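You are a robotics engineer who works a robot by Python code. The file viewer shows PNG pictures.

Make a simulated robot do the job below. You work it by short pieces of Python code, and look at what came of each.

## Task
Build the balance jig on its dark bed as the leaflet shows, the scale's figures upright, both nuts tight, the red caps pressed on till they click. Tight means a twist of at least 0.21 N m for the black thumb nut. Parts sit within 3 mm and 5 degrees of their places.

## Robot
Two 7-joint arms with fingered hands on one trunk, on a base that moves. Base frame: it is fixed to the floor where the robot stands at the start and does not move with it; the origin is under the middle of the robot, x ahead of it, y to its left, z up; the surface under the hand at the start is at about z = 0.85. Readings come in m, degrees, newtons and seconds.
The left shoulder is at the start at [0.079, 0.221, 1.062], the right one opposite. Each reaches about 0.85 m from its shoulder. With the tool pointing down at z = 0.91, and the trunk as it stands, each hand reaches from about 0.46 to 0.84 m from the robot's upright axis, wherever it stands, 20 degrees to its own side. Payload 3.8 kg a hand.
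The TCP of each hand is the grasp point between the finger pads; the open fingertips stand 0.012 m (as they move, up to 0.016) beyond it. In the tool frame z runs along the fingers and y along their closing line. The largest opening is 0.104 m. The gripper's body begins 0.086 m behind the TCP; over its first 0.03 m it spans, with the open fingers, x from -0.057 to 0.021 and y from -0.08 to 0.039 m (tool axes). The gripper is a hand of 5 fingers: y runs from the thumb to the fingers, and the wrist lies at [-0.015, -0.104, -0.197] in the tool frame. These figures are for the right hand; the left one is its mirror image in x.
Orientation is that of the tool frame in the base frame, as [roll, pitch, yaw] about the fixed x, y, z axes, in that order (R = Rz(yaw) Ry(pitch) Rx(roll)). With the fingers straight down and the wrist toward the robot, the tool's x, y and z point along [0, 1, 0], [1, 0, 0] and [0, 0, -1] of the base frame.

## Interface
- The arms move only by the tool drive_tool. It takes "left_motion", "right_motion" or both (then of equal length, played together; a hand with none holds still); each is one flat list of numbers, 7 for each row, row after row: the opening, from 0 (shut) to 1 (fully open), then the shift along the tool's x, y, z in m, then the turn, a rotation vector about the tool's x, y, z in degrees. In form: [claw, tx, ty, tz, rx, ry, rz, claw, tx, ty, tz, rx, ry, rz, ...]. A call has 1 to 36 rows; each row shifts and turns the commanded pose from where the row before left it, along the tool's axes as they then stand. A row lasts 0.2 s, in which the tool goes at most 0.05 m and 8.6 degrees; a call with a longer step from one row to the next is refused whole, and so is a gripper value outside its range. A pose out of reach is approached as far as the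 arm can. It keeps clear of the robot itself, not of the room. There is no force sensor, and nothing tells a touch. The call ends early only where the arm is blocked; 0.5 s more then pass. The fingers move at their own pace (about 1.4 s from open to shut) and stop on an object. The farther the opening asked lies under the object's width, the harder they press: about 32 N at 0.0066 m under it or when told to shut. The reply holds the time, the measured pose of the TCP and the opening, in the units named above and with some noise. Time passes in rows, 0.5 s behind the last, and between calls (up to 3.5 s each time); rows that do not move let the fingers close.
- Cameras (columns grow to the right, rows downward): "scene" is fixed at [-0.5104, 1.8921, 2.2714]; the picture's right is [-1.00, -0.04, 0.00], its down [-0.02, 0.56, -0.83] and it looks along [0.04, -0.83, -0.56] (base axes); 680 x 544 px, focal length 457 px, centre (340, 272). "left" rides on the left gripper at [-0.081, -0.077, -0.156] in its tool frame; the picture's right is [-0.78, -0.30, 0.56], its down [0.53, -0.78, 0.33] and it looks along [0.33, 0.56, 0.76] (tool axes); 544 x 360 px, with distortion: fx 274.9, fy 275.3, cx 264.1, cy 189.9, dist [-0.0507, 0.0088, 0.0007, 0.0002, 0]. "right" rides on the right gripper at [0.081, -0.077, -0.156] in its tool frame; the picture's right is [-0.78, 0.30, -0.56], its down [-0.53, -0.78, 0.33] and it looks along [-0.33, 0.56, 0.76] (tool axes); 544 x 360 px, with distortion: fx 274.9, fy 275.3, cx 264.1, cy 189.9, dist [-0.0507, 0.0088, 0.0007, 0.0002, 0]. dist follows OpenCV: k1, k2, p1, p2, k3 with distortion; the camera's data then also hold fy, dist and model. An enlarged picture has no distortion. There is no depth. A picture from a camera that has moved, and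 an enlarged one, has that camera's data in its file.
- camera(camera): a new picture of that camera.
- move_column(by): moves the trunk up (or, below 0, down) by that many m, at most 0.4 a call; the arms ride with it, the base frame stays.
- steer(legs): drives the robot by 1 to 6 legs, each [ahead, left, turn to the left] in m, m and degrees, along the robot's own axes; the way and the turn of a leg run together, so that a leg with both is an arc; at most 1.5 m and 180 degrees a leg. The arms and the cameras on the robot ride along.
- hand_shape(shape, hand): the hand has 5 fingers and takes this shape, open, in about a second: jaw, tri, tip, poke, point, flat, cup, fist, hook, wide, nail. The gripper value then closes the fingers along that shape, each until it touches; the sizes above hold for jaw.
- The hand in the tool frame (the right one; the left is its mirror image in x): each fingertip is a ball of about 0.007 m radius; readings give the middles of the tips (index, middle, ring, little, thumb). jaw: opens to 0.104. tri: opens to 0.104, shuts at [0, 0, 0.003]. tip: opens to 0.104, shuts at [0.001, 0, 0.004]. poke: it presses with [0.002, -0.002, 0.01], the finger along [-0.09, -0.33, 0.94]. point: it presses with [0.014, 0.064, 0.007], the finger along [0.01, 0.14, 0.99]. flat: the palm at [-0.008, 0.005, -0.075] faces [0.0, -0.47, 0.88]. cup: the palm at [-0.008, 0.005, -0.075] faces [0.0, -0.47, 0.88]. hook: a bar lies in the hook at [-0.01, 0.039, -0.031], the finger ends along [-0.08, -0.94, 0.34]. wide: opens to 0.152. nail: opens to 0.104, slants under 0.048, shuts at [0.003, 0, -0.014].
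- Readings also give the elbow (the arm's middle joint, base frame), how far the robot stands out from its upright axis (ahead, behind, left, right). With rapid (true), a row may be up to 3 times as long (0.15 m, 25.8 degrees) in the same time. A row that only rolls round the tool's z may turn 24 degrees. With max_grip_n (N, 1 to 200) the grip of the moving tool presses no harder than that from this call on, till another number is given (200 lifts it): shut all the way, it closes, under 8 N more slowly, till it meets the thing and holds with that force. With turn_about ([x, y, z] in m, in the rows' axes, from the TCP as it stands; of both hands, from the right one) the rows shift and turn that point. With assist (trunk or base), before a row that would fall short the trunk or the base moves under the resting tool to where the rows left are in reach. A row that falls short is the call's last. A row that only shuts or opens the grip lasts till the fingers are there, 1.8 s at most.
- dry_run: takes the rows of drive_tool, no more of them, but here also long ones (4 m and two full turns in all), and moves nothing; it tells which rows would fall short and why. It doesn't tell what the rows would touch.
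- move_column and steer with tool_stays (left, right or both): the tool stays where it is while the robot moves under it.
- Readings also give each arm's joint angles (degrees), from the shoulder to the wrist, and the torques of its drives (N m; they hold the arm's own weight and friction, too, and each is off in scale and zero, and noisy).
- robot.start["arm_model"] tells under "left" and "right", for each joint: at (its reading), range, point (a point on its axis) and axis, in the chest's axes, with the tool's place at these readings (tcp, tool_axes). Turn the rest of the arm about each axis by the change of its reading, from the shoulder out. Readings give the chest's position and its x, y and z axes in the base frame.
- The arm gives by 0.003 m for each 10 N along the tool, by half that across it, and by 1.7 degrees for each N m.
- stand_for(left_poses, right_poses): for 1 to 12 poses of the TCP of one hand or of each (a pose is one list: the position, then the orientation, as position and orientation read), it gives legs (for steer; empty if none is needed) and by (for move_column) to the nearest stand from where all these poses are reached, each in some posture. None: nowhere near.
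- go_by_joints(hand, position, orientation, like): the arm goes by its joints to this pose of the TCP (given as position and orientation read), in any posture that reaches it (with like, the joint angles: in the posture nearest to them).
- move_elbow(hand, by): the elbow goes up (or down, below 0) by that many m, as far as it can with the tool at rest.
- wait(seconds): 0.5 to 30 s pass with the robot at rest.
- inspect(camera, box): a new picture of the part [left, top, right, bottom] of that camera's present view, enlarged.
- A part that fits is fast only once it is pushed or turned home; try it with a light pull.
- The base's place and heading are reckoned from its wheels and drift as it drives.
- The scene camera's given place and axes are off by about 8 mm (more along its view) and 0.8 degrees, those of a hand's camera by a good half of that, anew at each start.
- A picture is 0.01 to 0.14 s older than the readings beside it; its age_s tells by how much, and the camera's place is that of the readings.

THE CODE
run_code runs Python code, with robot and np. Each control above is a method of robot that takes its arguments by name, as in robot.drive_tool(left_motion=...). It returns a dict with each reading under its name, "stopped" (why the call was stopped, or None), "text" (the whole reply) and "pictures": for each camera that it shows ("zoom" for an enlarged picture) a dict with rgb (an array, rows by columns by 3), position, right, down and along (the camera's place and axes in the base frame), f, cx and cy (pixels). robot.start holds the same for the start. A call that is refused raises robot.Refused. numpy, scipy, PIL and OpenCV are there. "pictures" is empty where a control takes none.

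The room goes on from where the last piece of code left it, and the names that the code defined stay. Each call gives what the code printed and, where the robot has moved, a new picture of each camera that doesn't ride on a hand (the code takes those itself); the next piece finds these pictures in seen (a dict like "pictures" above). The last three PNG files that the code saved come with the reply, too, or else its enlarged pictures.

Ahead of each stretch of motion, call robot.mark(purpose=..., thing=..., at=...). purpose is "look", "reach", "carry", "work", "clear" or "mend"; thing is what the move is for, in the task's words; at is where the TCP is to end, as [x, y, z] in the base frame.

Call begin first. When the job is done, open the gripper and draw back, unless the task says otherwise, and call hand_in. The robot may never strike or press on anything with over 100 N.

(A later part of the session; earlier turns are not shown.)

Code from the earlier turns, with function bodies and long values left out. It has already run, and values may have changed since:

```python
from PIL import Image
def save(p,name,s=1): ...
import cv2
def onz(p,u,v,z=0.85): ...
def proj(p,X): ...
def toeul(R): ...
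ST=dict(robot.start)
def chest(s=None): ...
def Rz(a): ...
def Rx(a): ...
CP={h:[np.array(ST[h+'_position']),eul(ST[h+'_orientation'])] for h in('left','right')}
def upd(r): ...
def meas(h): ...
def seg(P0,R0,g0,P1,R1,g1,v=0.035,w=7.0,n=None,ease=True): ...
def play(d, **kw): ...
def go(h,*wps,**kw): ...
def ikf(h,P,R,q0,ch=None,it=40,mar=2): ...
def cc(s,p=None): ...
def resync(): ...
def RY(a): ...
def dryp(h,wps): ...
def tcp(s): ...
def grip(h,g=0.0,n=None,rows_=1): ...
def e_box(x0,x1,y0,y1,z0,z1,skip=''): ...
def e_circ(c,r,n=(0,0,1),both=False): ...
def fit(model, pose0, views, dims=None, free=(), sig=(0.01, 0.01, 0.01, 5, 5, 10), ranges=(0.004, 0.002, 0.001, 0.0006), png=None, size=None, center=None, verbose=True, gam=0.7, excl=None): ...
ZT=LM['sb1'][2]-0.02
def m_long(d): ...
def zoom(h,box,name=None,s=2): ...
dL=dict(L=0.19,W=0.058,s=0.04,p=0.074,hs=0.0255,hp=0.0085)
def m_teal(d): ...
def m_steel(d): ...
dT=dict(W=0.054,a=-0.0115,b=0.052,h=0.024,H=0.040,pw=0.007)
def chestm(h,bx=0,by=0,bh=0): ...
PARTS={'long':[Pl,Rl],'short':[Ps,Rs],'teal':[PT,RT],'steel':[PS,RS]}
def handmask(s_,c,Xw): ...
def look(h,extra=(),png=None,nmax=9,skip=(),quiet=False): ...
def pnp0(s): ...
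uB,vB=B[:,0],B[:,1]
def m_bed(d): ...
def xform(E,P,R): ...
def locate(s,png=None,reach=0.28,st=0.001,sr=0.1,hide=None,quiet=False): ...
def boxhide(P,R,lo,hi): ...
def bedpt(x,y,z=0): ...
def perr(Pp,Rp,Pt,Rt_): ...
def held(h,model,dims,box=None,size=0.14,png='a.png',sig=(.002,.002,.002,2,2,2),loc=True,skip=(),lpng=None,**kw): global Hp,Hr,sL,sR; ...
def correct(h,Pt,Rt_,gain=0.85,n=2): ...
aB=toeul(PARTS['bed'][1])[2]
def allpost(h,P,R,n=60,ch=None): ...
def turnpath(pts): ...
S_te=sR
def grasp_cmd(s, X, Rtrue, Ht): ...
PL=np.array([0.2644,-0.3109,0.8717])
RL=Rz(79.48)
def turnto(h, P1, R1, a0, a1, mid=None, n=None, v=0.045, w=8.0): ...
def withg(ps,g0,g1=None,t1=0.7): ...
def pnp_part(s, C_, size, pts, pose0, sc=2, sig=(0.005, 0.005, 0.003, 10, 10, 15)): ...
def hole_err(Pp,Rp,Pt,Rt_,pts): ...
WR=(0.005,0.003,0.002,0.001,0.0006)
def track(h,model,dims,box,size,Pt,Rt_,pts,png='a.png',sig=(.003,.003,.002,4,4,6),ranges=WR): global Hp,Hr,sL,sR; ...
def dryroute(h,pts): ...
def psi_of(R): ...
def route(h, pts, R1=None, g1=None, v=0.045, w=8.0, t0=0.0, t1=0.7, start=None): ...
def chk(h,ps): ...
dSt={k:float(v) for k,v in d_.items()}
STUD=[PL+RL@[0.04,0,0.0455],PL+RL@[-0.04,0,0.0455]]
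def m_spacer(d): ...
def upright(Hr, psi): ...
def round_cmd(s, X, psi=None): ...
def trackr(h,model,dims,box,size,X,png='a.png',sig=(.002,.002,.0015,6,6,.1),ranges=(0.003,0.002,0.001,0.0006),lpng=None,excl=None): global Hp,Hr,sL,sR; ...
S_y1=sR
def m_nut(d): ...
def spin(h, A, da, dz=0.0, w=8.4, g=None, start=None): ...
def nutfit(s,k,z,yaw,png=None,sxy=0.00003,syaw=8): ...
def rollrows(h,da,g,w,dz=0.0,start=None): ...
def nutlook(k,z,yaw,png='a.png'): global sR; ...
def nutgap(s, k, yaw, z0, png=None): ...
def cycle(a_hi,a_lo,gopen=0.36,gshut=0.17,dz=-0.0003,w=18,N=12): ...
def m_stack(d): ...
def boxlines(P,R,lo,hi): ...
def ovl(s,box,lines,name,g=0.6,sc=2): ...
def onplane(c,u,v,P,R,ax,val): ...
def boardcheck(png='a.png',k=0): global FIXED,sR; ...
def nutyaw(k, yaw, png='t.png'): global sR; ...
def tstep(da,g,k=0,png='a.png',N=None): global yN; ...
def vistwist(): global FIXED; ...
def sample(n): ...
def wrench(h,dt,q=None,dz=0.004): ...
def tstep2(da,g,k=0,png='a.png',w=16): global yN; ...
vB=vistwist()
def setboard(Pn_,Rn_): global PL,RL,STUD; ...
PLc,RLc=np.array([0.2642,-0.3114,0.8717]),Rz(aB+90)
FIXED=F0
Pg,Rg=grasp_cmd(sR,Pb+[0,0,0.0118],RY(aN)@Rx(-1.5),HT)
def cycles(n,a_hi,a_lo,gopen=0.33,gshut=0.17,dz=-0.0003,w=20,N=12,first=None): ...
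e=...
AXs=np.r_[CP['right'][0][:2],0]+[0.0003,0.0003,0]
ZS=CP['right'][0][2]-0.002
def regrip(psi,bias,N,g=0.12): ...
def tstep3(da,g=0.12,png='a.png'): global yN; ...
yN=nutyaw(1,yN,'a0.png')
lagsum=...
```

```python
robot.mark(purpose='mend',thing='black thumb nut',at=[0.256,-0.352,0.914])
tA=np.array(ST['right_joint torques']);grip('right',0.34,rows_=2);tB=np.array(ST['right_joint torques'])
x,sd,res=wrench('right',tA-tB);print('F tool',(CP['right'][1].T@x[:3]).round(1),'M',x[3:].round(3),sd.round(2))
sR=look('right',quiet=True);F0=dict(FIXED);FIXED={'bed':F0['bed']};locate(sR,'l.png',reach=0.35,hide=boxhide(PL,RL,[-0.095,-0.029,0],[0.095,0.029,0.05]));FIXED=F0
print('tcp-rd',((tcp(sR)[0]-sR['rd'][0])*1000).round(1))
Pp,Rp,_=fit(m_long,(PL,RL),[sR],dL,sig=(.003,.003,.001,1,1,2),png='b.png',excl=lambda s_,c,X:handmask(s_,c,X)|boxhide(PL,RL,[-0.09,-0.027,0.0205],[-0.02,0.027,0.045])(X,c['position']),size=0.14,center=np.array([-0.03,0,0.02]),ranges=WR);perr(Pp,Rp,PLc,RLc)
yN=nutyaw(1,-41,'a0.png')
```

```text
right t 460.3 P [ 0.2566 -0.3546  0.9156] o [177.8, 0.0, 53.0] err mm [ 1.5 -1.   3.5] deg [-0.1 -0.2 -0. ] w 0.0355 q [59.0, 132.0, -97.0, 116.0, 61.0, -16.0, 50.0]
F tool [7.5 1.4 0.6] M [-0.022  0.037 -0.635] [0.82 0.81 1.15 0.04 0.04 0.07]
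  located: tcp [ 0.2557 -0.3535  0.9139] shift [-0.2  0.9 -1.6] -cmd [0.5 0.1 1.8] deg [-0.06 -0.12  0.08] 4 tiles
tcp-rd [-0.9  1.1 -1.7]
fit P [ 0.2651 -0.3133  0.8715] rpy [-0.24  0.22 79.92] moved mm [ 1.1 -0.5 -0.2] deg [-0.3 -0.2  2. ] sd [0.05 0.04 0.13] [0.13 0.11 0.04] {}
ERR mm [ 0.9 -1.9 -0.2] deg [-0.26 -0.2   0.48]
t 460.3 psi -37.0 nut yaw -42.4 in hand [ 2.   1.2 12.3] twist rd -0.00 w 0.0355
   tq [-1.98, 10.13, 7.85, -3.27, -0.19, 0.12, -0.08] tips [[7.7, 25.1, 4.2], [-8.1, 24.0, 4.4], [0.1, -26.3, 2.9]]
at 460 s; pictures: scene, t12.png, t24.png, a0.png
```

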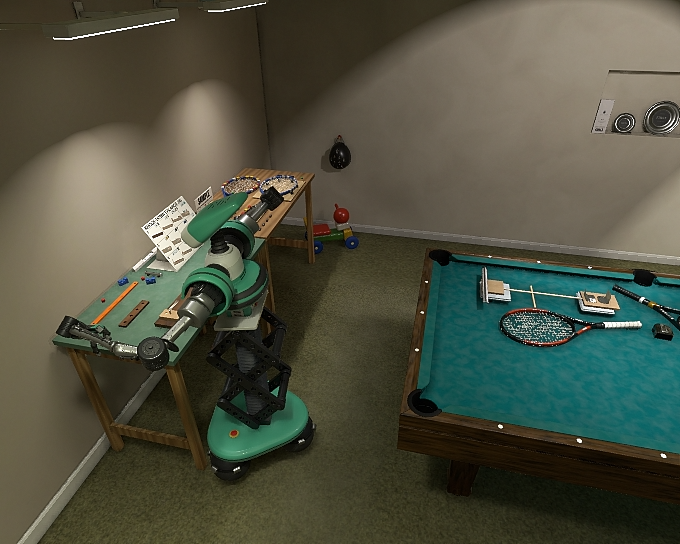

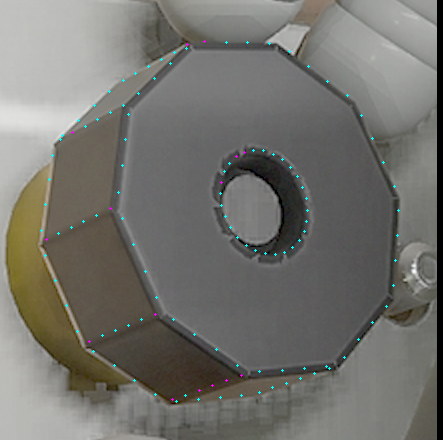

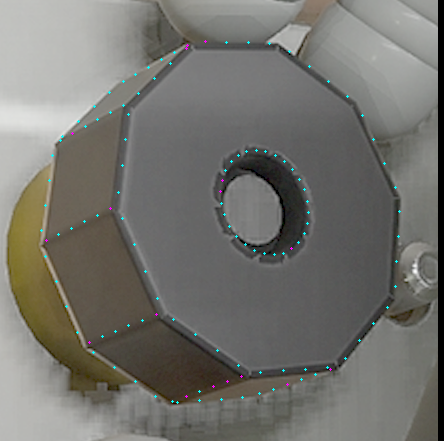

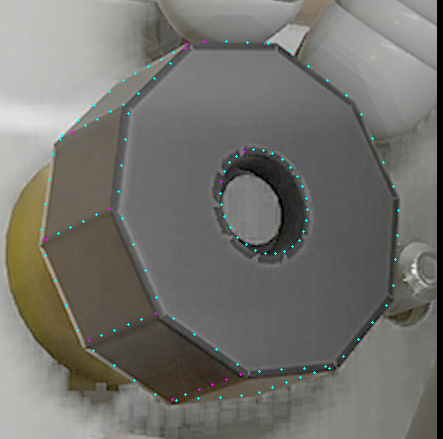

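```python
def boardfit(png='b.png',near=1):
    global sR,FIXED
    sR=look('right',quiet=True);F0=dict(FIXED);FIXED={'bed':F0['bed']};locate(sR,reach=0.4,hide=boxhide(PL,RL,[-0.095,-0.029,0],[0.095,0.029,0.05]),quiet=True);FIXED=F0
    hs=[boxhide(PL,RL,[-0.09,-0.027,0.0205],[-0.02,0.027,0.045]),boxhide(PL,RL,[0.02,-0.027,0.0205],[0.09,0.027,0.045]),boxhide(PL,RL,[-0.09,-0.027,0.0205],[-0.085,0.027,0.076])]
    Pp,Rp,_=fit(m_long,(PL,RL),[sR],dL,sig=(.003,.003,.0003,.3,.3,2),png=png,excl=lambda s_,c,X:handmask(s_,c,X)|hs[0](X,c['position'])|hs[1](X,c['position'])|hs[2](X,c['position']),size=0.16,ranges=WR,verbose=False)
    print('tcp',tcp(sR)[0],'tcp-rd',((tcp(sR)[0]-sR['rd'][0])*1000).round(1));perr(Pp,Rp,PLc,RLc);return Pp,Rp
robot.mark(purpose='work',thing='long board',at=[0.257,-0.3505,0.915])
setboard(np.r_[Pp[:2],0.8717],Rz(toeul(Rp)[2]))
d=np.r_[(PLc+RLc@[-0.04,0,0]-tcp(sR)[0])[:2],0];print(d)
P2=CP['right'][0]+d*0.9;R2=CP['right'][1]
play({'right':[(P2,R2,0.30),(P2,R2,0.18),(P2,R2,0.18)]},max_grip_n=10)
Pp,Rp=boardfit()
```

```text
[0.001  0.0036 0.    ]
right t 461.6 P [ 0.2567 -0.3527  0.9141] o [178.1, -0.1, 53.0] err mm [ 0.6 -2.4  2. ] deg [0.1 0.  0. ] w 0.0272 q [60.0, 132.0, -97.0, 116.0, 60.0, -16.0, 50.0]
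tcp [ 0.2566 -0.3513  0.9135] tcp-rd [-0.1  1.4 -0.6]
ERR mm [ 0.9 -1.7 -0. ] deg [-0.02 -0.01  0.49]
at 462 s; pictures: scene, b.png
```

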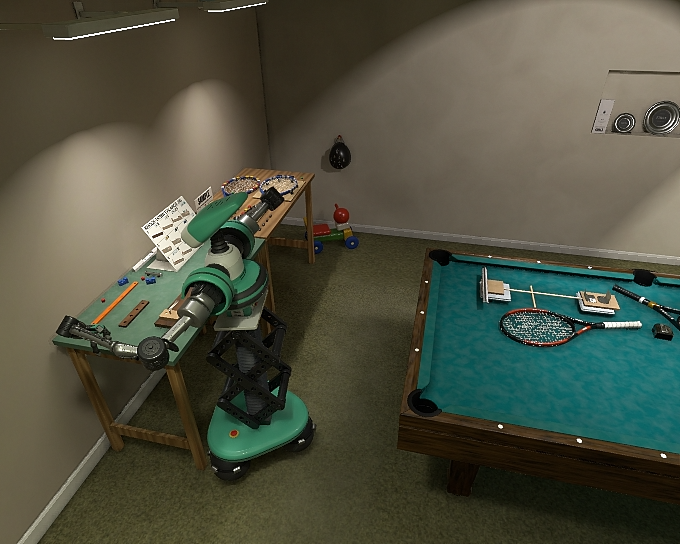

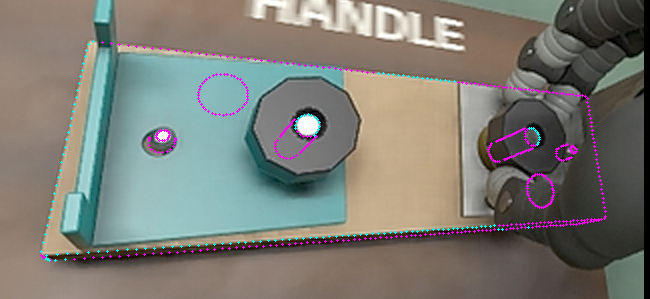

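```python
P2=CP['right'][0]+[-0.0012,0.0024,0]
play({'right':[(CP['right'][0],R2,0.18),(P2,R2,0.18),(P2,R2,0.18)]})
Pp,Rp=boardfit()
```

```text
right t 462.4 P [ 0.2566 -0.35    0.9148] o [178.0, 0.1, 53.0] err mm [ 1.7 -2.1  2.7] deg [-0.1  0.1 -0. ] w 0.0269 q [60.0, 133.0, -97.0, 117.0, 59.0, -17.0, 51.0]
tcp [ 0.256  -0.349   0.9138] tcp-rd [-0.6  1.  -1. ]
ERR mm [-0.  -2.7 -0. ] deg [-0.   -0.01  0.18]
at 462 s; pictures: scene, b.png
```

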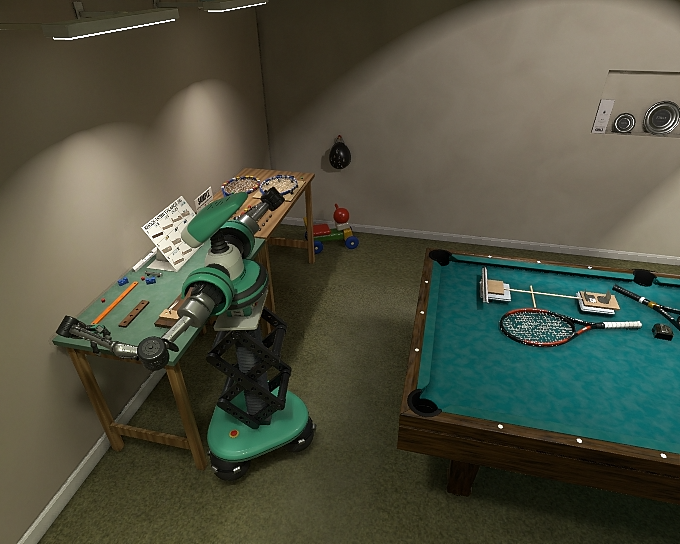

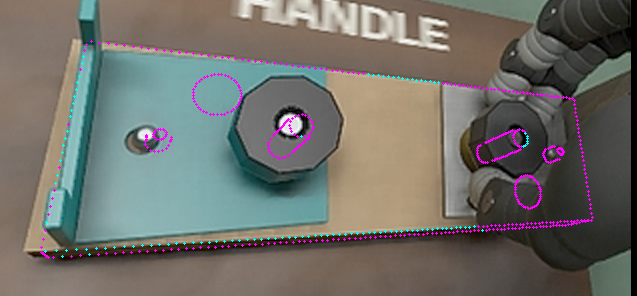

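```python
def m_stack2(d): return e_box(-0.095,0.095,-0.029,0.029,0,0.02)+e_circ([0.074,0,0.0285],0.0015)+e_circ([0.04,0,0.0455],0.0033)+e_circ([0.04,0,0.0482],0.0045)+e_circ([-0.04,0,0.0482],0.0045)
def boardfit(png='b.png',new=True,size=0.16):
    global sR,FIXED
    if new: sR=look('right',quiet=True);F0=dict(FIXED);FIXED={'bed':F0['bed']};locate(sR,reach=0.4,hide=boxhide(PL,RL,[-0.095,-0.029,0],[0.095,0.029,0.05]),quiet=True);FIXED=F0
    best=None
    for dv in(-0.002,0,0.002):
        Pp,Rp,_=fit(m_stack2,(PLc+RLc@[dv,0,0],RLc),[sR],{},sig=(.003,.003,.0003,.3,.3,2),png='t.png',excl=handmask,size=size,ranges=(0.002,0.001,0.0006),verbose=False)
        im=np.array(Image.open('t.png')).astype(int);q=((im[...,0]==0)&(im[...,1]==255)&(im[...,2]==255)).sum()
        if best is None or q>best[0]: best=(q,Pp,Rp);Image.open('t.png').resize((im.shape[1]*2,im.shape[0]*2)).save(png)
    q,Pp,Rp=best;print('tcp',tcp(sR)[0],'tcp-rd',((tcp(sR)[0]-sR['rd'][0])*1000).round(1));perr(Pp,Rp,PLc,RLc);return Pp,Rp
Pp,Rp=boardfit(new=False)
```

```text
tcp [ 0.256  -0.349   0.9138] tcp-rd [-0.6  1.  -1. ]
ERR mm [ 0.6  0.4 -0.1] deg [ 0.04 -0.05  0.14]
at 462 s; pictures: b.png, t.png
```

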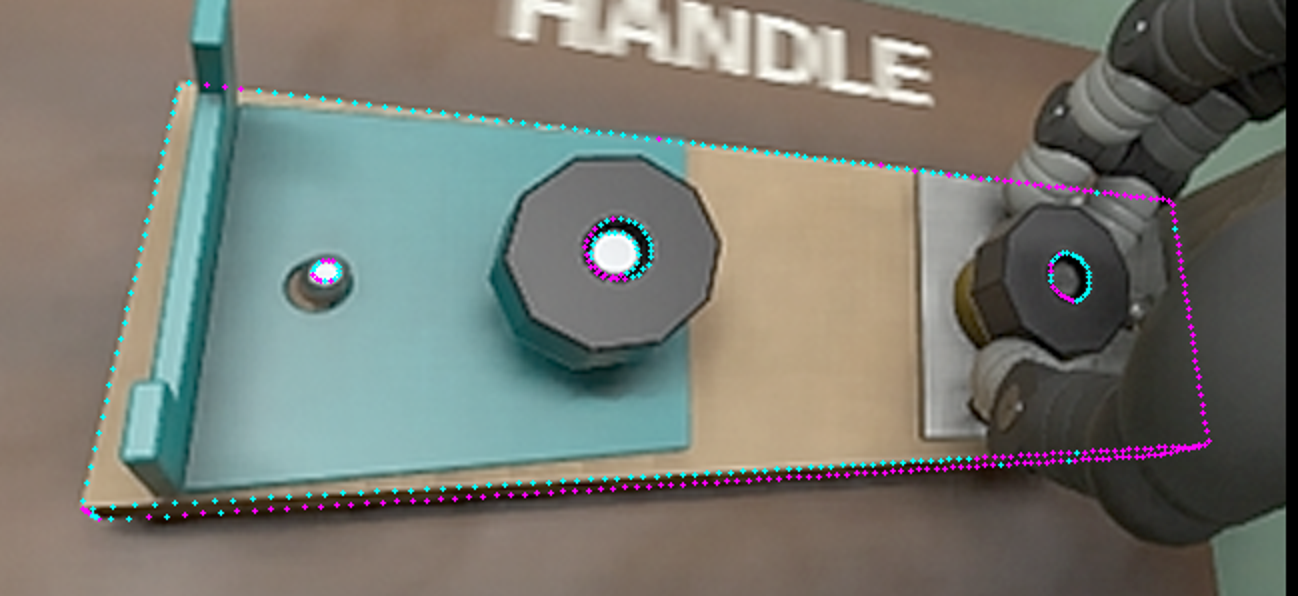

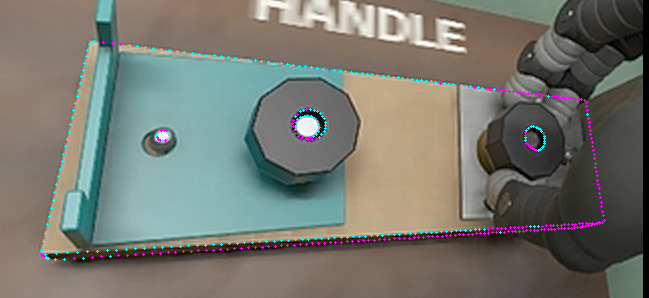

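```python
robot.mark(purpose='clear',thing='black thumb nut',at=[0.268,-0.335,0.975])
P0=CP['right'][0].copy()
go('right',dict(g=0.34,jump=True,n=1),dict(P=P0+[0,0,0.022],n=1),dict(P=P0+[0.006,0.010,0.06],R=RY(-32),n=1))
Pp,Rp=boardfit();setboard(np.r_[Pp[:2],0.8717],Rz(toeul(Rp)[2]))
for k in('teal','steel'):
    a,b,_=fit(*( (m_teal,PARTS[k],[sR],dT) if k=='teal' else (m_steel,PARTS[k],[sR],dSt)),sig=(.002,.002,.0003,.3,.3,3),png='t.png',excl=lambda s_,c,X:handmask(s_,c,X)|boxhide(PL,RL,[0.025,-0.015,0.0235],[0.055,0.015,0.048])(X,c['position'])|boxhide(PL,RL,[-0.055,-0.015,0.0235],[-0.025,0.015,0.048])(X,c['position']),size=0.09,ranges=(0.002,0.001,0.0006),verbose=False)
    print(k);perr(a,b,PLc+RLc@[0.074 if k=='teal' else -0.074,0,0.02],RLc@Rz(180 if k=='teal' else 0));PARTS[k]=[a,b]
FIXED.pop('sp1');PARTS['nut0']=[np.r_[STUD[0][:2],0.9025],Rz(-328.3)]
save(sR['p'],'r.png',2)
c=cc(S_te)
for n,(u,v) in dict(s1a=(184,108),s1b=(310,118),s2a=(510,227),s2b=(584,252)).items(): print(n,onz(c,(u+.5)/2-.5,(v+.5)/2-.5,ZT+0.028))
```

```text
right t 464.3 P [ 0.2611 -0.3402  0.9736] o [180.0, 0.0, 57.8] err mm [ 0.2 -2.3  1.5] deg [ 0.   0.  -0.2] w 0.0346 q [48.0, 139.0, -84.0, 119.0, 97.0, -16.0, 19.0]
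tcp [ 0.2606 -0.3384  0.9732] tcp-rd [-0.5  1.8 -0.4]
ERR mm [0.1 0.7 0.1] deg [ 0.08 -0.07 -0.06]
teal
ERR mm [ 0.3  1.3 -0. ] deg [-0.06 -0.1   2.84]
steel
ERR mm [-0.5  0.9 -0.2] deg [ 0.03  0.08 -2.34]
s1a [ 0.7837 -0.0582  0.8777]
s1b [ 0.7421 -0.0842  0.8777]
s2a [ 0.6383 -0.081   0.8777]
s2b [ 0.5904 -0.0905  0.8777]
at 464 s; pictures: scene, b.png, t.png, r.png
```

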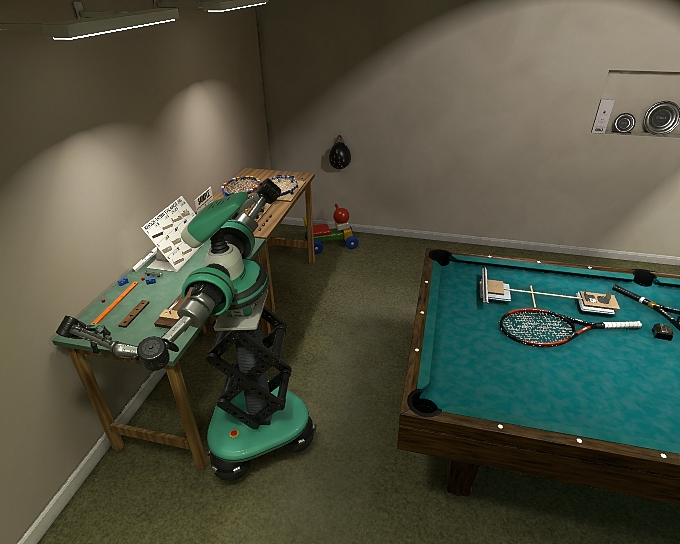

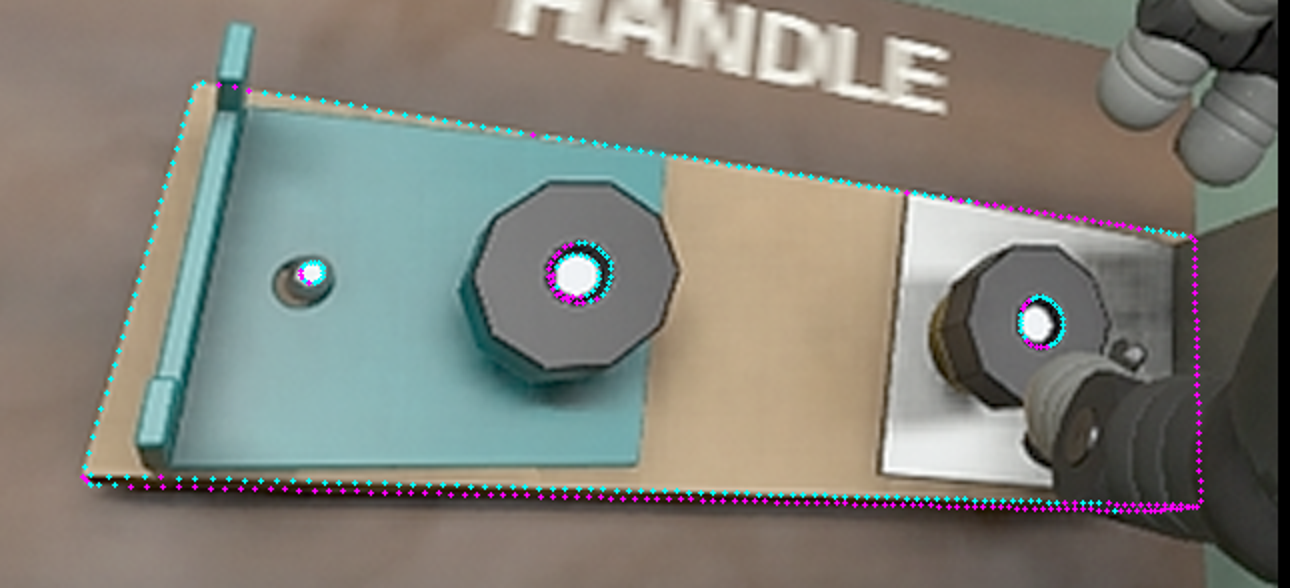

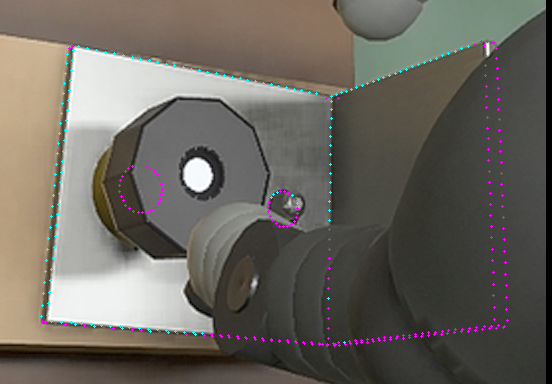

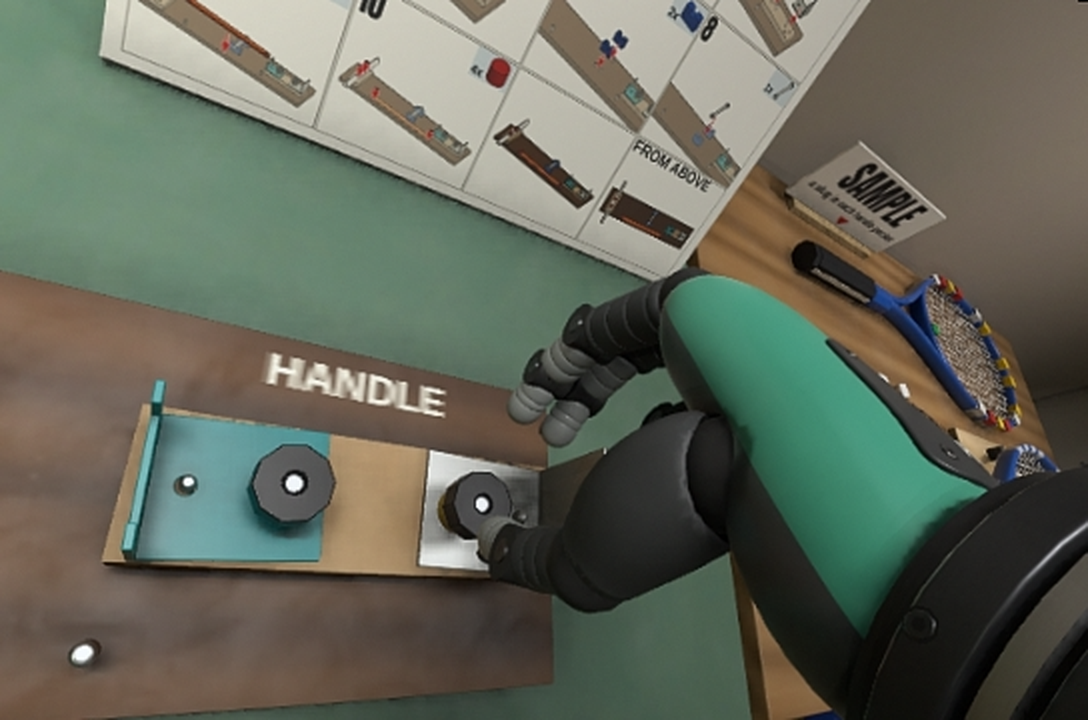

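```python
def m_sad(d):
    L,W,h,H,n=d['L']/2,d['W']/2,d['h'],d['H'],d['n']/2
    E=e_box(-L,L,-W,W,0,h,skip='z+')
    for sg in(1,-1): E+=e_box(*sorted([sg*n,sg*L]),-W,W,h,H,skip='')
    return E
dD=dict(L=0.046,W=0.018,h=0.022,H=0.030,n=0.013)
def tileof(s,X):
    best=None
    for t in s['z']:
        c=cc(s,t);uv=proj(c,X)[0];H,Wd=t['rgb'].shape[:2];m=min(uv[0],Wd-uv[0],uv[1],H-uv[1])*min(t.get('k',1),6)**2
        if m>0 and (best is None or m>best[0]): best=(m,t)
    return (s,best[1]) if best else (s,s['p'])
res={}
for n,X,a in(('sad1',[0.763,-0.072,ZT],50),('sad2',[0.614,-0.086,ZT],30)):
    X=np.array(X);V=[tileof(s,X+[0,0,0.015]) for s in(S_te,S_y1)]
    pts={}
    t=V[0][1];c=cc(S_te,t)
    cor={'sad1':[(106,132),(176,224),(474,160),(413,82)],'sad2':[(745-544,90),(765-544,167),(971-544,188),(953-544,119)]}[n]
    for H in(0.028,0.032):
        Q=np.array([onz(c,u,v*358/360,ZT+H) for u,v in cor]);ctr=Q.mean(0);d=(Q[2]+Q[3]-Q[0]-Q[1])/2;print(n,H,ctr,np.linalg.norm(d),np.degrees(np.arctan2(d[1],d[0])),np.linalg.norm(Q[1]-Q[0]))
    Pp,Rp,d_=fit(m_sad,(np.r_[ctr[:2],ZT],Rz(np.degrees(np.arctan2(d[1],d[0])))),V,dD,free=('L','W','h','H','n'),sig=(.004,.004,.0002,.1,.1,5),png=n+'.png',ranges=(0.004,0.003,0.002,0.001,0.0006));res[n]=(Pp,Rp,d_)
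ims=[]
for b in ([280,0,371,60],[295,65,386,125],[230,50,321,110],[160,22,251,82]):
    t=zoom('right',b);ims.append(cv2.resize(t['rgb'],(680,450),interpolation=cv2.INTER_CUBIC))
Image.fromarray(np.vstack([np.hstack(ims[0:2]),np.hstack(ims[2:4])])).save('z.png')
```

```text
sad1 0.028 [ 0.7632 -0.0723  0.8777] 0.04749380961351836 -128.8494932311707 0.014772365164790316
sad1 0.032 [ 0.7626 -0.0684  0.8817] 0.046515089587854844 -128.84949323117078 0.01446794634198274
fit P [ 0.7626 -0.0697  0.8495] rpy [  -0.01    0.06 -128.67] moved mm [ 0.  -1.3 -0.2] deg [ 0.1 -0.   0.2] sd [0.03 0.05 0.04] [0.05 0.05 0.12] {'L': np.float64(47.5), 'W': np.float64(15.6), 'h': np.float64(22.1), 'H': np.float64(30.6), 'n': np.float64(14.0)}
sad2 0.028 [ 0.6135 -0.0845  0.8777] 0.04818616583774709 -156.9204017453189 0.014988911069251643
sad2 0.032 [ 0.616  -0.0804  0.8817] 0.04719317820737743 -156.92040174531888 0.014680029816184312
fit P [ 0.6152 -0.0818  0.8498] rpy [   0.01    0.02 -157.58] moved mm [-0.8 -1.4  0.2] deg [-0.  -0.  -0.7] sd [0.03 0.05 0.08] [0.06 0.05 0.1 ] {'L': np.float64(47.5), 'W': np.float64(15.9), 'h': np.float64(21.4), 'H': np.float64(30.0), 'n': np.float64(13.6)}
at 464 s; pictures: sad1.png, sad2.png, z.png
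```

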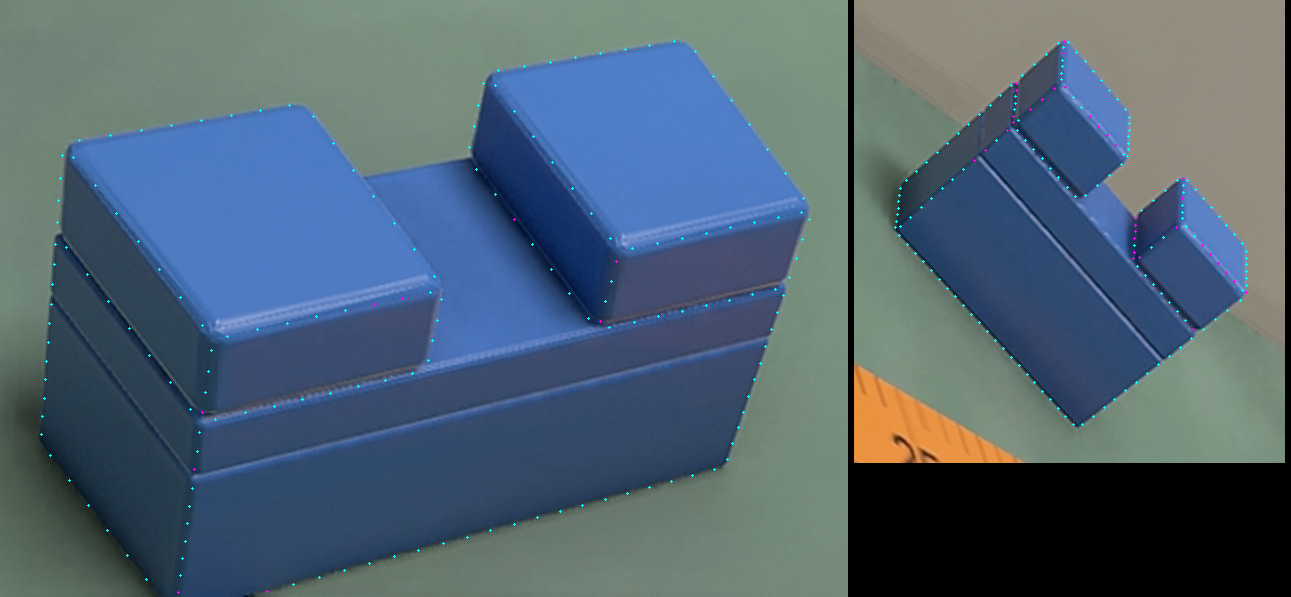

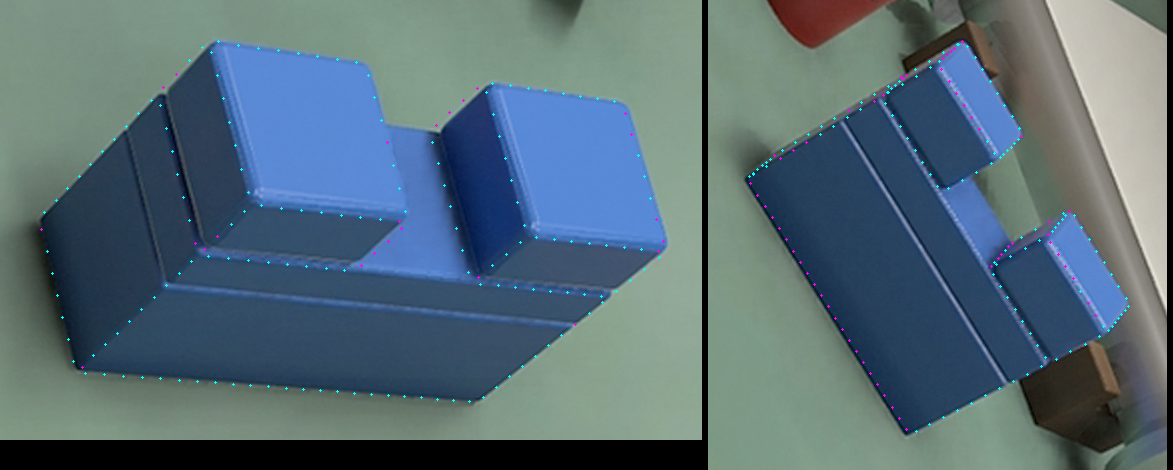

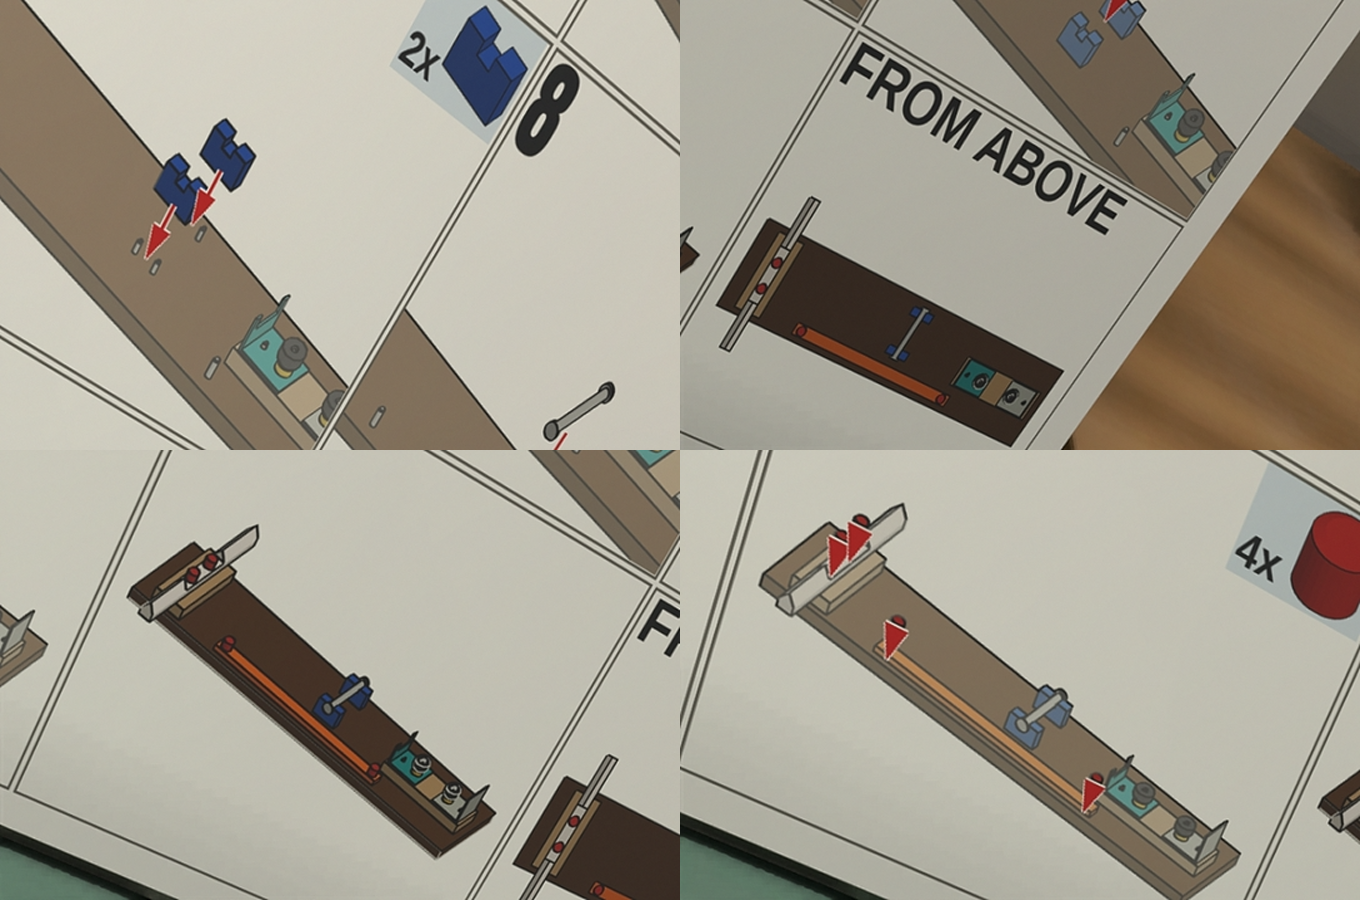

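```python
dD=dict(L=0.0476,W=0.0158,h=0.0218,H=0.0303,n=0.0137)
PARTS['sad1']=[np.r_[res['sad1'][0][:2],ZT],Rz(51.3)];PARTS['sad2']=[np.r_[res['sad2'][0][:2],ZT],Rz(22.4)]
SD=[bedpt(-0.020,-0.0165,0.0003),bedpt(0.055,-0.0165,0.0003)]
print(SD,chest(),ST.get('base'),[k for k in ST.keys()])
print(chestm(0.14,0.04,0.279,-0.2))
OPS={'sad2':(PARTS['sad2'][0]+[0,0,0.019],-67.6),'sad1':(PARTS['sad1'][0]+[0,0,0.019],-38.7),'in':(SD[0]+[0,0,0.019],-10.6),'in^':(SD[0]+[0,0,0.06],-10.6),'out':(SD[1]+[0,0,0.019],-10.6),'out^':(SD[1]+[0,0,0.06],-10.6),'axP':(np.array([0.62,-0.16,0.87]),-100.6),'axH':(bedpt(0.0175,-0.0165,0.032),-100.6),'axH2':(bedpt(0.0175,-0.0165,0.032),79.4)}
SE=[[55,45,-55,90,70,-55,0],[80,16,-88,48,57,-105,135],[90,130,-108,120,84,-33,-5],[100,90,-100,120,55,-90,100],[90,110,-100,100,125,-85,-100],[45,30,-45,70,35,-65,40],[10,138,-74,128,138,15,-9]]
def feas2(h,P,R,ch,mar=5):
    best=None
    for q0 in SE:
        q,e=ikf(h,P,R,q0,ch,30,mar)
        if e<1e-3 and q[3]>18: return q
for bx,by in((0.04,0.279),(0.0,0.279),(-0.04,0.279),(0.0,0.2),(0,0.1)):
    for hh in(-0.1,0.0,0.07,0.14,0.22,0.29):
        ch=chestm(hh,bx,by,0);out=[]
        for n,(P,a) in OPS.items():
            q=feas2('right',P,RY(a),ch);out.append('%s:%s'%(n,'-' if q is None else '%d'%q[3]))
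        print(bx,by,hh,' '.join(out))
```

```text
[array([ 0.2875, -0.0778,  0.8716]), array([ 0.3613, -0.0916,  0.8716])] (array([0.0339, 0.2787, 1.2185]), array([[ 0.9973, -0.0002,  0.0738],
       [ 0.0003,  1.    , -0.0004],
       [-0.0738,  0.0004,  0.9973]])) None ['stopped', 'text', 'time', 'left_position', 'left_orientation', 'left_width', 'left_shape', 'left_fingertips', 'left_joint angles', 'left_joint torques', 'left_elbow', 'right_position', 'right_orientation', 'right_width', 'right_shape', 'right_fingertips', 'right_joint angles', 'right_joint torques', 'right_elbow', 'trunk travel left (down, up)', 'robot x, y, heading', 'stands out', 'chest position', 'chest axes', 'pictures', 'arm_model', "right joints allow a turn about the tool's z of", "left joints allow a turn about the tool's z of"]
(array([0.0319, 0.279 , 1.2192]), array([[ 0.9973,  0.0035,  0.0733],
       [-0.0035,  1.    , -0.0003],
       [-0.0733,  0.    ,  0.9973]]))
0.04 0.279 -0.1 sad2:104 sad1:71 in:- in^:- out:- out^:- axP:84 axH:- axH2:125
0.04 0.279 0.0 sad2:100 sad1:64 in:- in^:- out:- out^:- axP:78 axH:- axH2:129
0.04 0.279 0.07 sad2:92 sad1:51 in:- in^:- out:- out^:- axP:68 axH:- axH2:125
0.04 0.279 0.14 sad2:79 sad1:- in:- in^:- out:- out^:- axP:51 axH:136 axH2:118
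0.04 0.279 0.22 sad2:60 sad1:- in:137 in^:- out:127 out^:132 axP:- axH:123 axH2:106
0.04 0.279 0.29 sad2:44 sad1:- in:125 in^:132 out:116 out^:123 axP:- axH:113 axH2:97
0.0 0.279 -0.1 sad2:93 sad1:55 in:- in^:- out:- out^:139 axP:71 axH:- axH2:121
0.0 0.279 0.0 sad2:89 sad1:44 in:- in^:- out:- out^:- axP:64 axH:- axH2:123
0.0 0.279 0.07 sad2:80 sad1:- in:- in^:- out:- out^:- axP:51 axH:138 axH2:119
0.0 0.279 0.14 sad2:65 sad1:- in:- in^:- out:134 out^:137 axP:18 axH:129 axH2:111
0.0 0.279 0.22 sad2:41 sad1:- in:133 in^:138 out:121 out^:126 axP:- axH:116 axH2:100
0.0 0.279 0.29 sad2:- sad1:- in:121 in^:128 out:110 out^:117 axP:- axH:106 axH2:90
-0.04 0.279 -0.1 sad2:82 sad1:29 in:- in^:- out:- out^:134 axP:55 axH:133 axH2:115
-0.04 0.279 0.0 sad2:76 sad1:- in:- in^:- out:- out^:- axP:45 axH:135 axH2:116
-0.04 0.279 0.07 sad2:65 sad1:- in:- in^:- out:136 out^:137 axP:- axH:129 axH2:112
-0.04 0.279 0.14 sad2:47 sad1:- in:- in^:- out:127 out^:130 axP:- axH:120 axH2:104
-0.04 0.279 0.22 sad2:- sad1:- in:127 in^:133 out:114 out^:119 axP:- axH:108 axH2:92
-0.04 0.279 0.29 sad2:- sad1:- in:116 in^:123 out:104 out^:110 axP:- axH:98 axH2:82
0.0 0.2 -0.1 sad2:94 sad1:57 in:- in^:- out:- out^:- axP:75 axH:- axH2:131
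0.0 0.2 0.0 sad2:89 sad1:47 in:- in^:- out:- out^:- axP:68 axH:- axH2:134
0.0 0.2 0.07 sad2:80 sad1:22 in:- in^:- out:- out^:- axP:56 axH:- axH2:130
0.0 0.2 0.14 sad2:66 sad1:- in:- in^:- out:- out^:- axP:32 axH:- axH2:121
0.0 0.2 0.22 sad2:42 sad1:- in:138 in^:- out:126 out^:132 axP:- axH:116 axH2:109
0.0 0.2 0.29 sad2:- sad1:- in:126 in^:133 out:115 out^:122 axP:- axH:106 axH2:100
0 0.1 -0.1 sad2:89 sad1:53 in:- in^:- out:- out^:- axP:74 axH:- axH2:-
0 0.1 0.0 sad2:84 sad1:41 in:- in^:- out:- out^:- axP:67 axH:- axH2:-
0 0.1 0.07 sad2:75 sad1:- in:- in^:- out:- out^:- axP:55 axH:- axH2:138
0 0.1 0.14 sad2:60 sad1:- in:- in^:- out:- out^:- axP:29 axH:- axH2:129
0 0.1 0.22 sad2:31 sad1:- in:138 in^:- out:127 out^:133 axP:- axH:- axH2:117
0 0.1 0.29 sad2:- sad1:- in:126 in^:133 out:116 out^:123 axP:- axH:100 axH2:107
at 464 s; pictures: none, as the robot has not moved
```

```python
def column(by,**kw):
    P0={h:meas(h) for h in('left','right')};r=upd(robot.move_column(by=by,**kw));resync()
    for h in('left','right'): print(h,'moved',((CP[h][0]-P0[h][0])*1000).round(1),'now',CP[h][0],'q',np.round(ST[h+'_joint angles']).tolist())
    print(ST['time'],ST['trunk travel left (down, up)'],ST['chest position']);return r
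Pb,Rb=PARTS['sad1'];aD=51.3-90;HD=np.array([0,0,0.0035])
robot.mark(purpose='reach',thing='blue saddle',at=(Pb+[0,0,0.019]).round(3).tolist())
ps=route('right',[([0.33,-0.26,1.01],-33),([0.48,-0.11,1.05],-35),([0.63,-0.04,1.06],-37)],g1=0.28)
if chk('right',ps): play({'right':ps})
column(-0.09)
Ph=Pb+[0,0,0.062]
ps=route('right',[(Ph+[-0.03,0.008,0.035],aD),(Ph,aD)],R1=RY(aD)@Rx(-2))
if chk('right',ps): play({'right':ps})
sR=look('right',png='o.png')
Pp,Rp,_=fit(m_sad,(Pb,Rb),[sR],dD,sig=(.003,.003,.0002,.1,.1,3),png='a.png',excl=handmask,size=0.06);perr(Pp,Rp,Pb,Rb);save(sR['p'],'r.png',2)
```

```text
12 rows: every row is in reach
right 
right t 467.8 P [ 0.6271 -0.04    1.0636] o [-180.0, 0.1, 53.1] err mm [-2.9 -0.   3.6] deg [-0.1  0.1  0.1] w 0.0295 q [-42.0, 136.0, 38.0, 94.0, 81.0, -62.0, 84.0]
left moved [ -0.8   1.8 -89.9] now [0.498  0.5995 0.931 ] q [44.0, 61.0, -16.0, 96.0, 103.0, -100.0, -66.0]
right moved [  4.1  -0.7 -88.4] now [ 0.6312 -0.0407  0.9752] q [-30.0, 134.0, 33.0, 101.0, 80.0, -62.0, 87.0]
469.5 [-0.2, 0.256] [0.062, 0.2781, 1.1253]
4 rows: every row is in reach
right 
right t 470.7 P [ 0.762  -0.0733  0.9066] o [178.8, 0.4, 51.3] err mm [-0.6 -3.6 -5.1] deg [ 0.2  0.9 -0. ] w 0.0296 q [-63.0, 147.0, 53.0, 58.0, 80.0, -58.0, 71.0]
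snap 251 right used {'sc2': 0.05, 'c3': 0.04} not [] 
   tcp [ 0.7614 -0.0711  0.9063] -cmd mm [-1.3 -1.3 -5.4] deg [ 0.23  0.9  -0.05] -rd [-0.6  2.2 -0.3]
fit P [ 0.7625 -0.0698  0.8497] rpy [-0.01  0.01 50.97] moved mm [-0.2 -0.  -0. ] deg [-0.  -0.  -0.3] sd [0.04 0.08 0.11] [0.06 0.06 0.16] {}
ERR mm [-0.2 -0.  -0. ] deg [-0.01 -0.   -0.33]
at 471 s; pictures: scene, o.png, a.png, r.png
```

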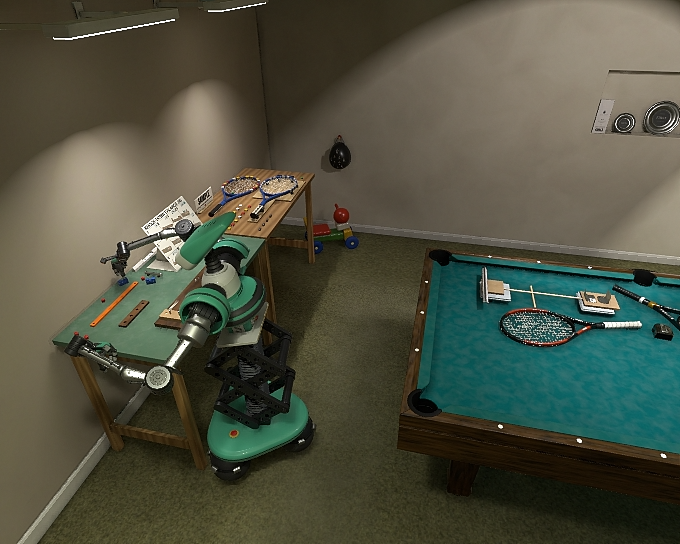

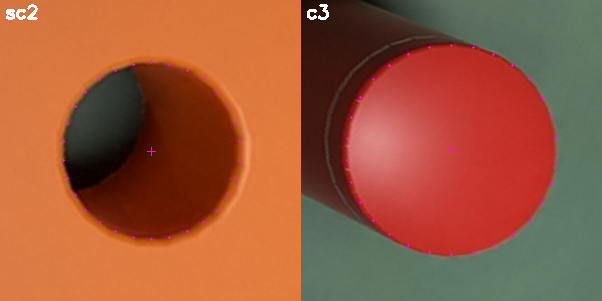

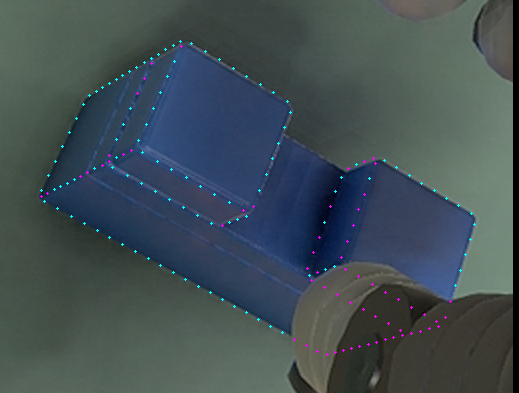

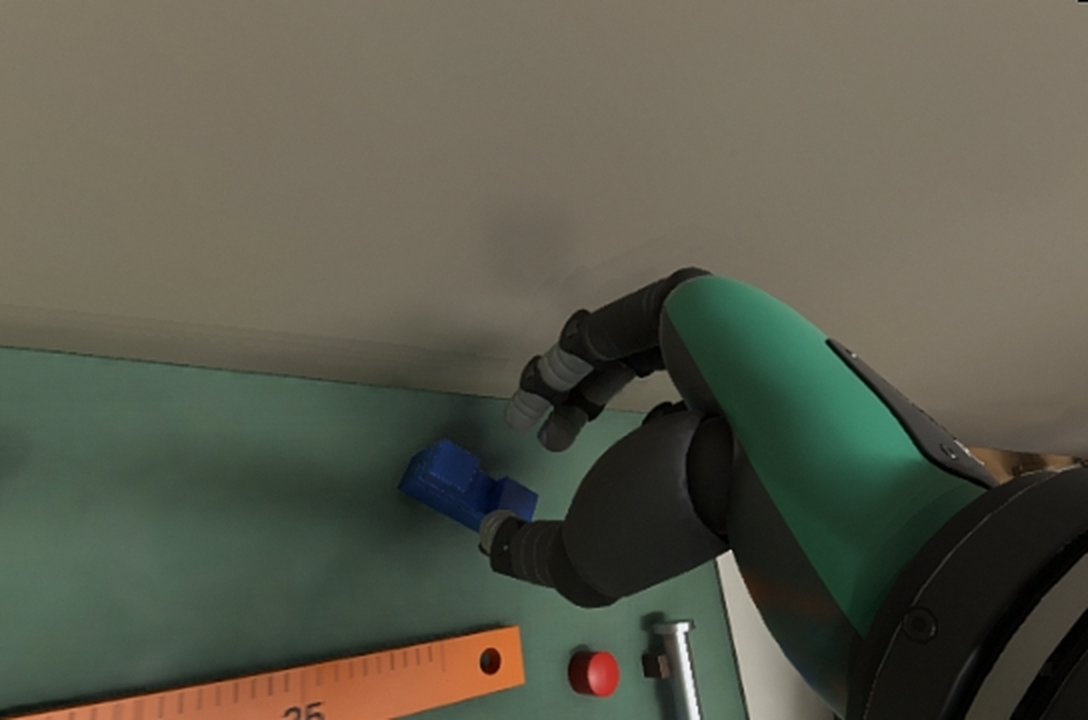

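```python
S_s1=sR;Pb,Rb=Pp.copy(),Rz(toeul(Rp)[2]);PARTS['sad1']=[Pb,Rb];aD=toeul(Rb)[2]-90
print(ST['right_elbow'],ST['right_joint angles'],ST['trunk travel left (down, up)'])
c=cc(sR);print('wall foot',[(lambda X:(round(X@uB,4),round(X@vB,3)))(onz(c,u/2,v/2,ZT)) for u,v in((2,346),(380,385),(640,412))],uB,vB)
Pg=Pb+[0,0,0.019]
dryp('right',[(Pg+[0,0,0.02],RY(aD)@Rx(-2)),(Pg,RY(aD)@Rx(-2))])
for hh in(0.05,0.02,0.0,-0.03):
    q,e=ikf('right',Pg,RY(aD)@Rx(-2),ST['right_joint angles'],chestm(hh,0.04,0.279,0),60,1);print(hh,q.round(),round(e,4))
q,e=ikf('right',Pg,RY(aD)@Rx(-2),[80,16,-88,48,57,-105,135],None,60,1);print(q.round(),e)
```

```text
[0.3551, -0.0804, 1.1733] [-63.0, 146.8, 52.7, 58.5, 79.9, -57.6, 71.2] [-0.2, 0.256]
Traceback (most recent call last):
  File "code189", line 3, in <module>
    c=cc(sR);print('wall foot',[(lambda X:(round(X@uB,4),round(X@vB,3)))(onz(c,u/2,v/2,ZT)) for u,v in((2,346),(380,385),(640,412))],uB,vB)
                                ~~~~~~~~~~~~~~~~~~~~~~~~~~~~~~~~~~~~~~~~^^^^^^^^^^^^^^^^^^^
  File "code189", line 3, in <lambda>
    c=cc(sR);print('wall foot',[(lambda X:(round(X@uB,4),round(X@vB,3)))(onz(c,u/2,v/2,ZT)) for u,v in((2,346),(380,385),(640,412))],uB,vB)
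                                                               ~^~~
ValueError: matmul: Input operand 1 has a mismatch in its core dimension 0, with gufunc signature (n?,k),(k,m?)->(n?,m?) (size 2 is different from 3)
at 471 s; pictures: none, as the robot has not moved
```

```python
U3=np.array([np.cos(np.radians(aB)),np.sin(np.radians(aB)),0]);V3=np.array([-U3[1],U3[0],0]);UV=np.array([U3,V3,[0,0,1.]])
def uvz(X): return (np.array(X)@UV.T).round(4)
def xyz(u,v,z): return np.array([u,v,z])@UV
print('wall foot',[uvz(onz(c,u/2,v/2,ZT)) for u,v in((2,346),(380,385),(640,412))],'sad1',uvz(Pb))
Pg=Pb+[0,0,0.019]
dryp('right',[(Pg+[0,0,0.02],RY(aD)@Rx(-2)),(Pg,RY(aD)@Rx(-2))])
for hh in(0.05,0.02,0.0,-0.03):
    q,e=ikf('right',Pg,RY(aD)@Rx(-2),ST['right_joint angles'],chestm(hh,0.04,0.279,0),60,1);print(hh,q.round(),round(e,4))
q,e=ikf('right',Pg,RY(aD)@Rx(-2),[80,16,-88,48,57,-105,135],None,60,1);print(q.round(),e)
```

```text
wall foot [array([0.8111, 0.2265, 0.8497]), array([0.8111, 0.1014, 0.8497]), array([ 0.8108, -0.0588,  0.8497])] sad1 [0.7623 0.0711 0.8497]
right right hand would fall short: row 2 (row 2: joint 1, 2 at its end (1 is at the shoulder); short by 0.011 m and 0.0 degrees; another posture of the arm reaches the last pose; with assist the robot looks for a place from which the rows are in reach)
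right 
0.05 [-65. 146.  51.  61.  76. -53.  78.] 0.0059
0.02 [-59. 145.  52.  64.  77. -57.  76.] 0.0
0.0 [-55. 143.  52.  67.  77. -60.  75.] 0.0001
-0.03 [-49. 141.  53.  70.  77. -63.  74.] 0.0
[ 95.  38. -92.  59.  53. -67.  69.] 3.829766469650792e-05
at 471 s; pictures: scene
```

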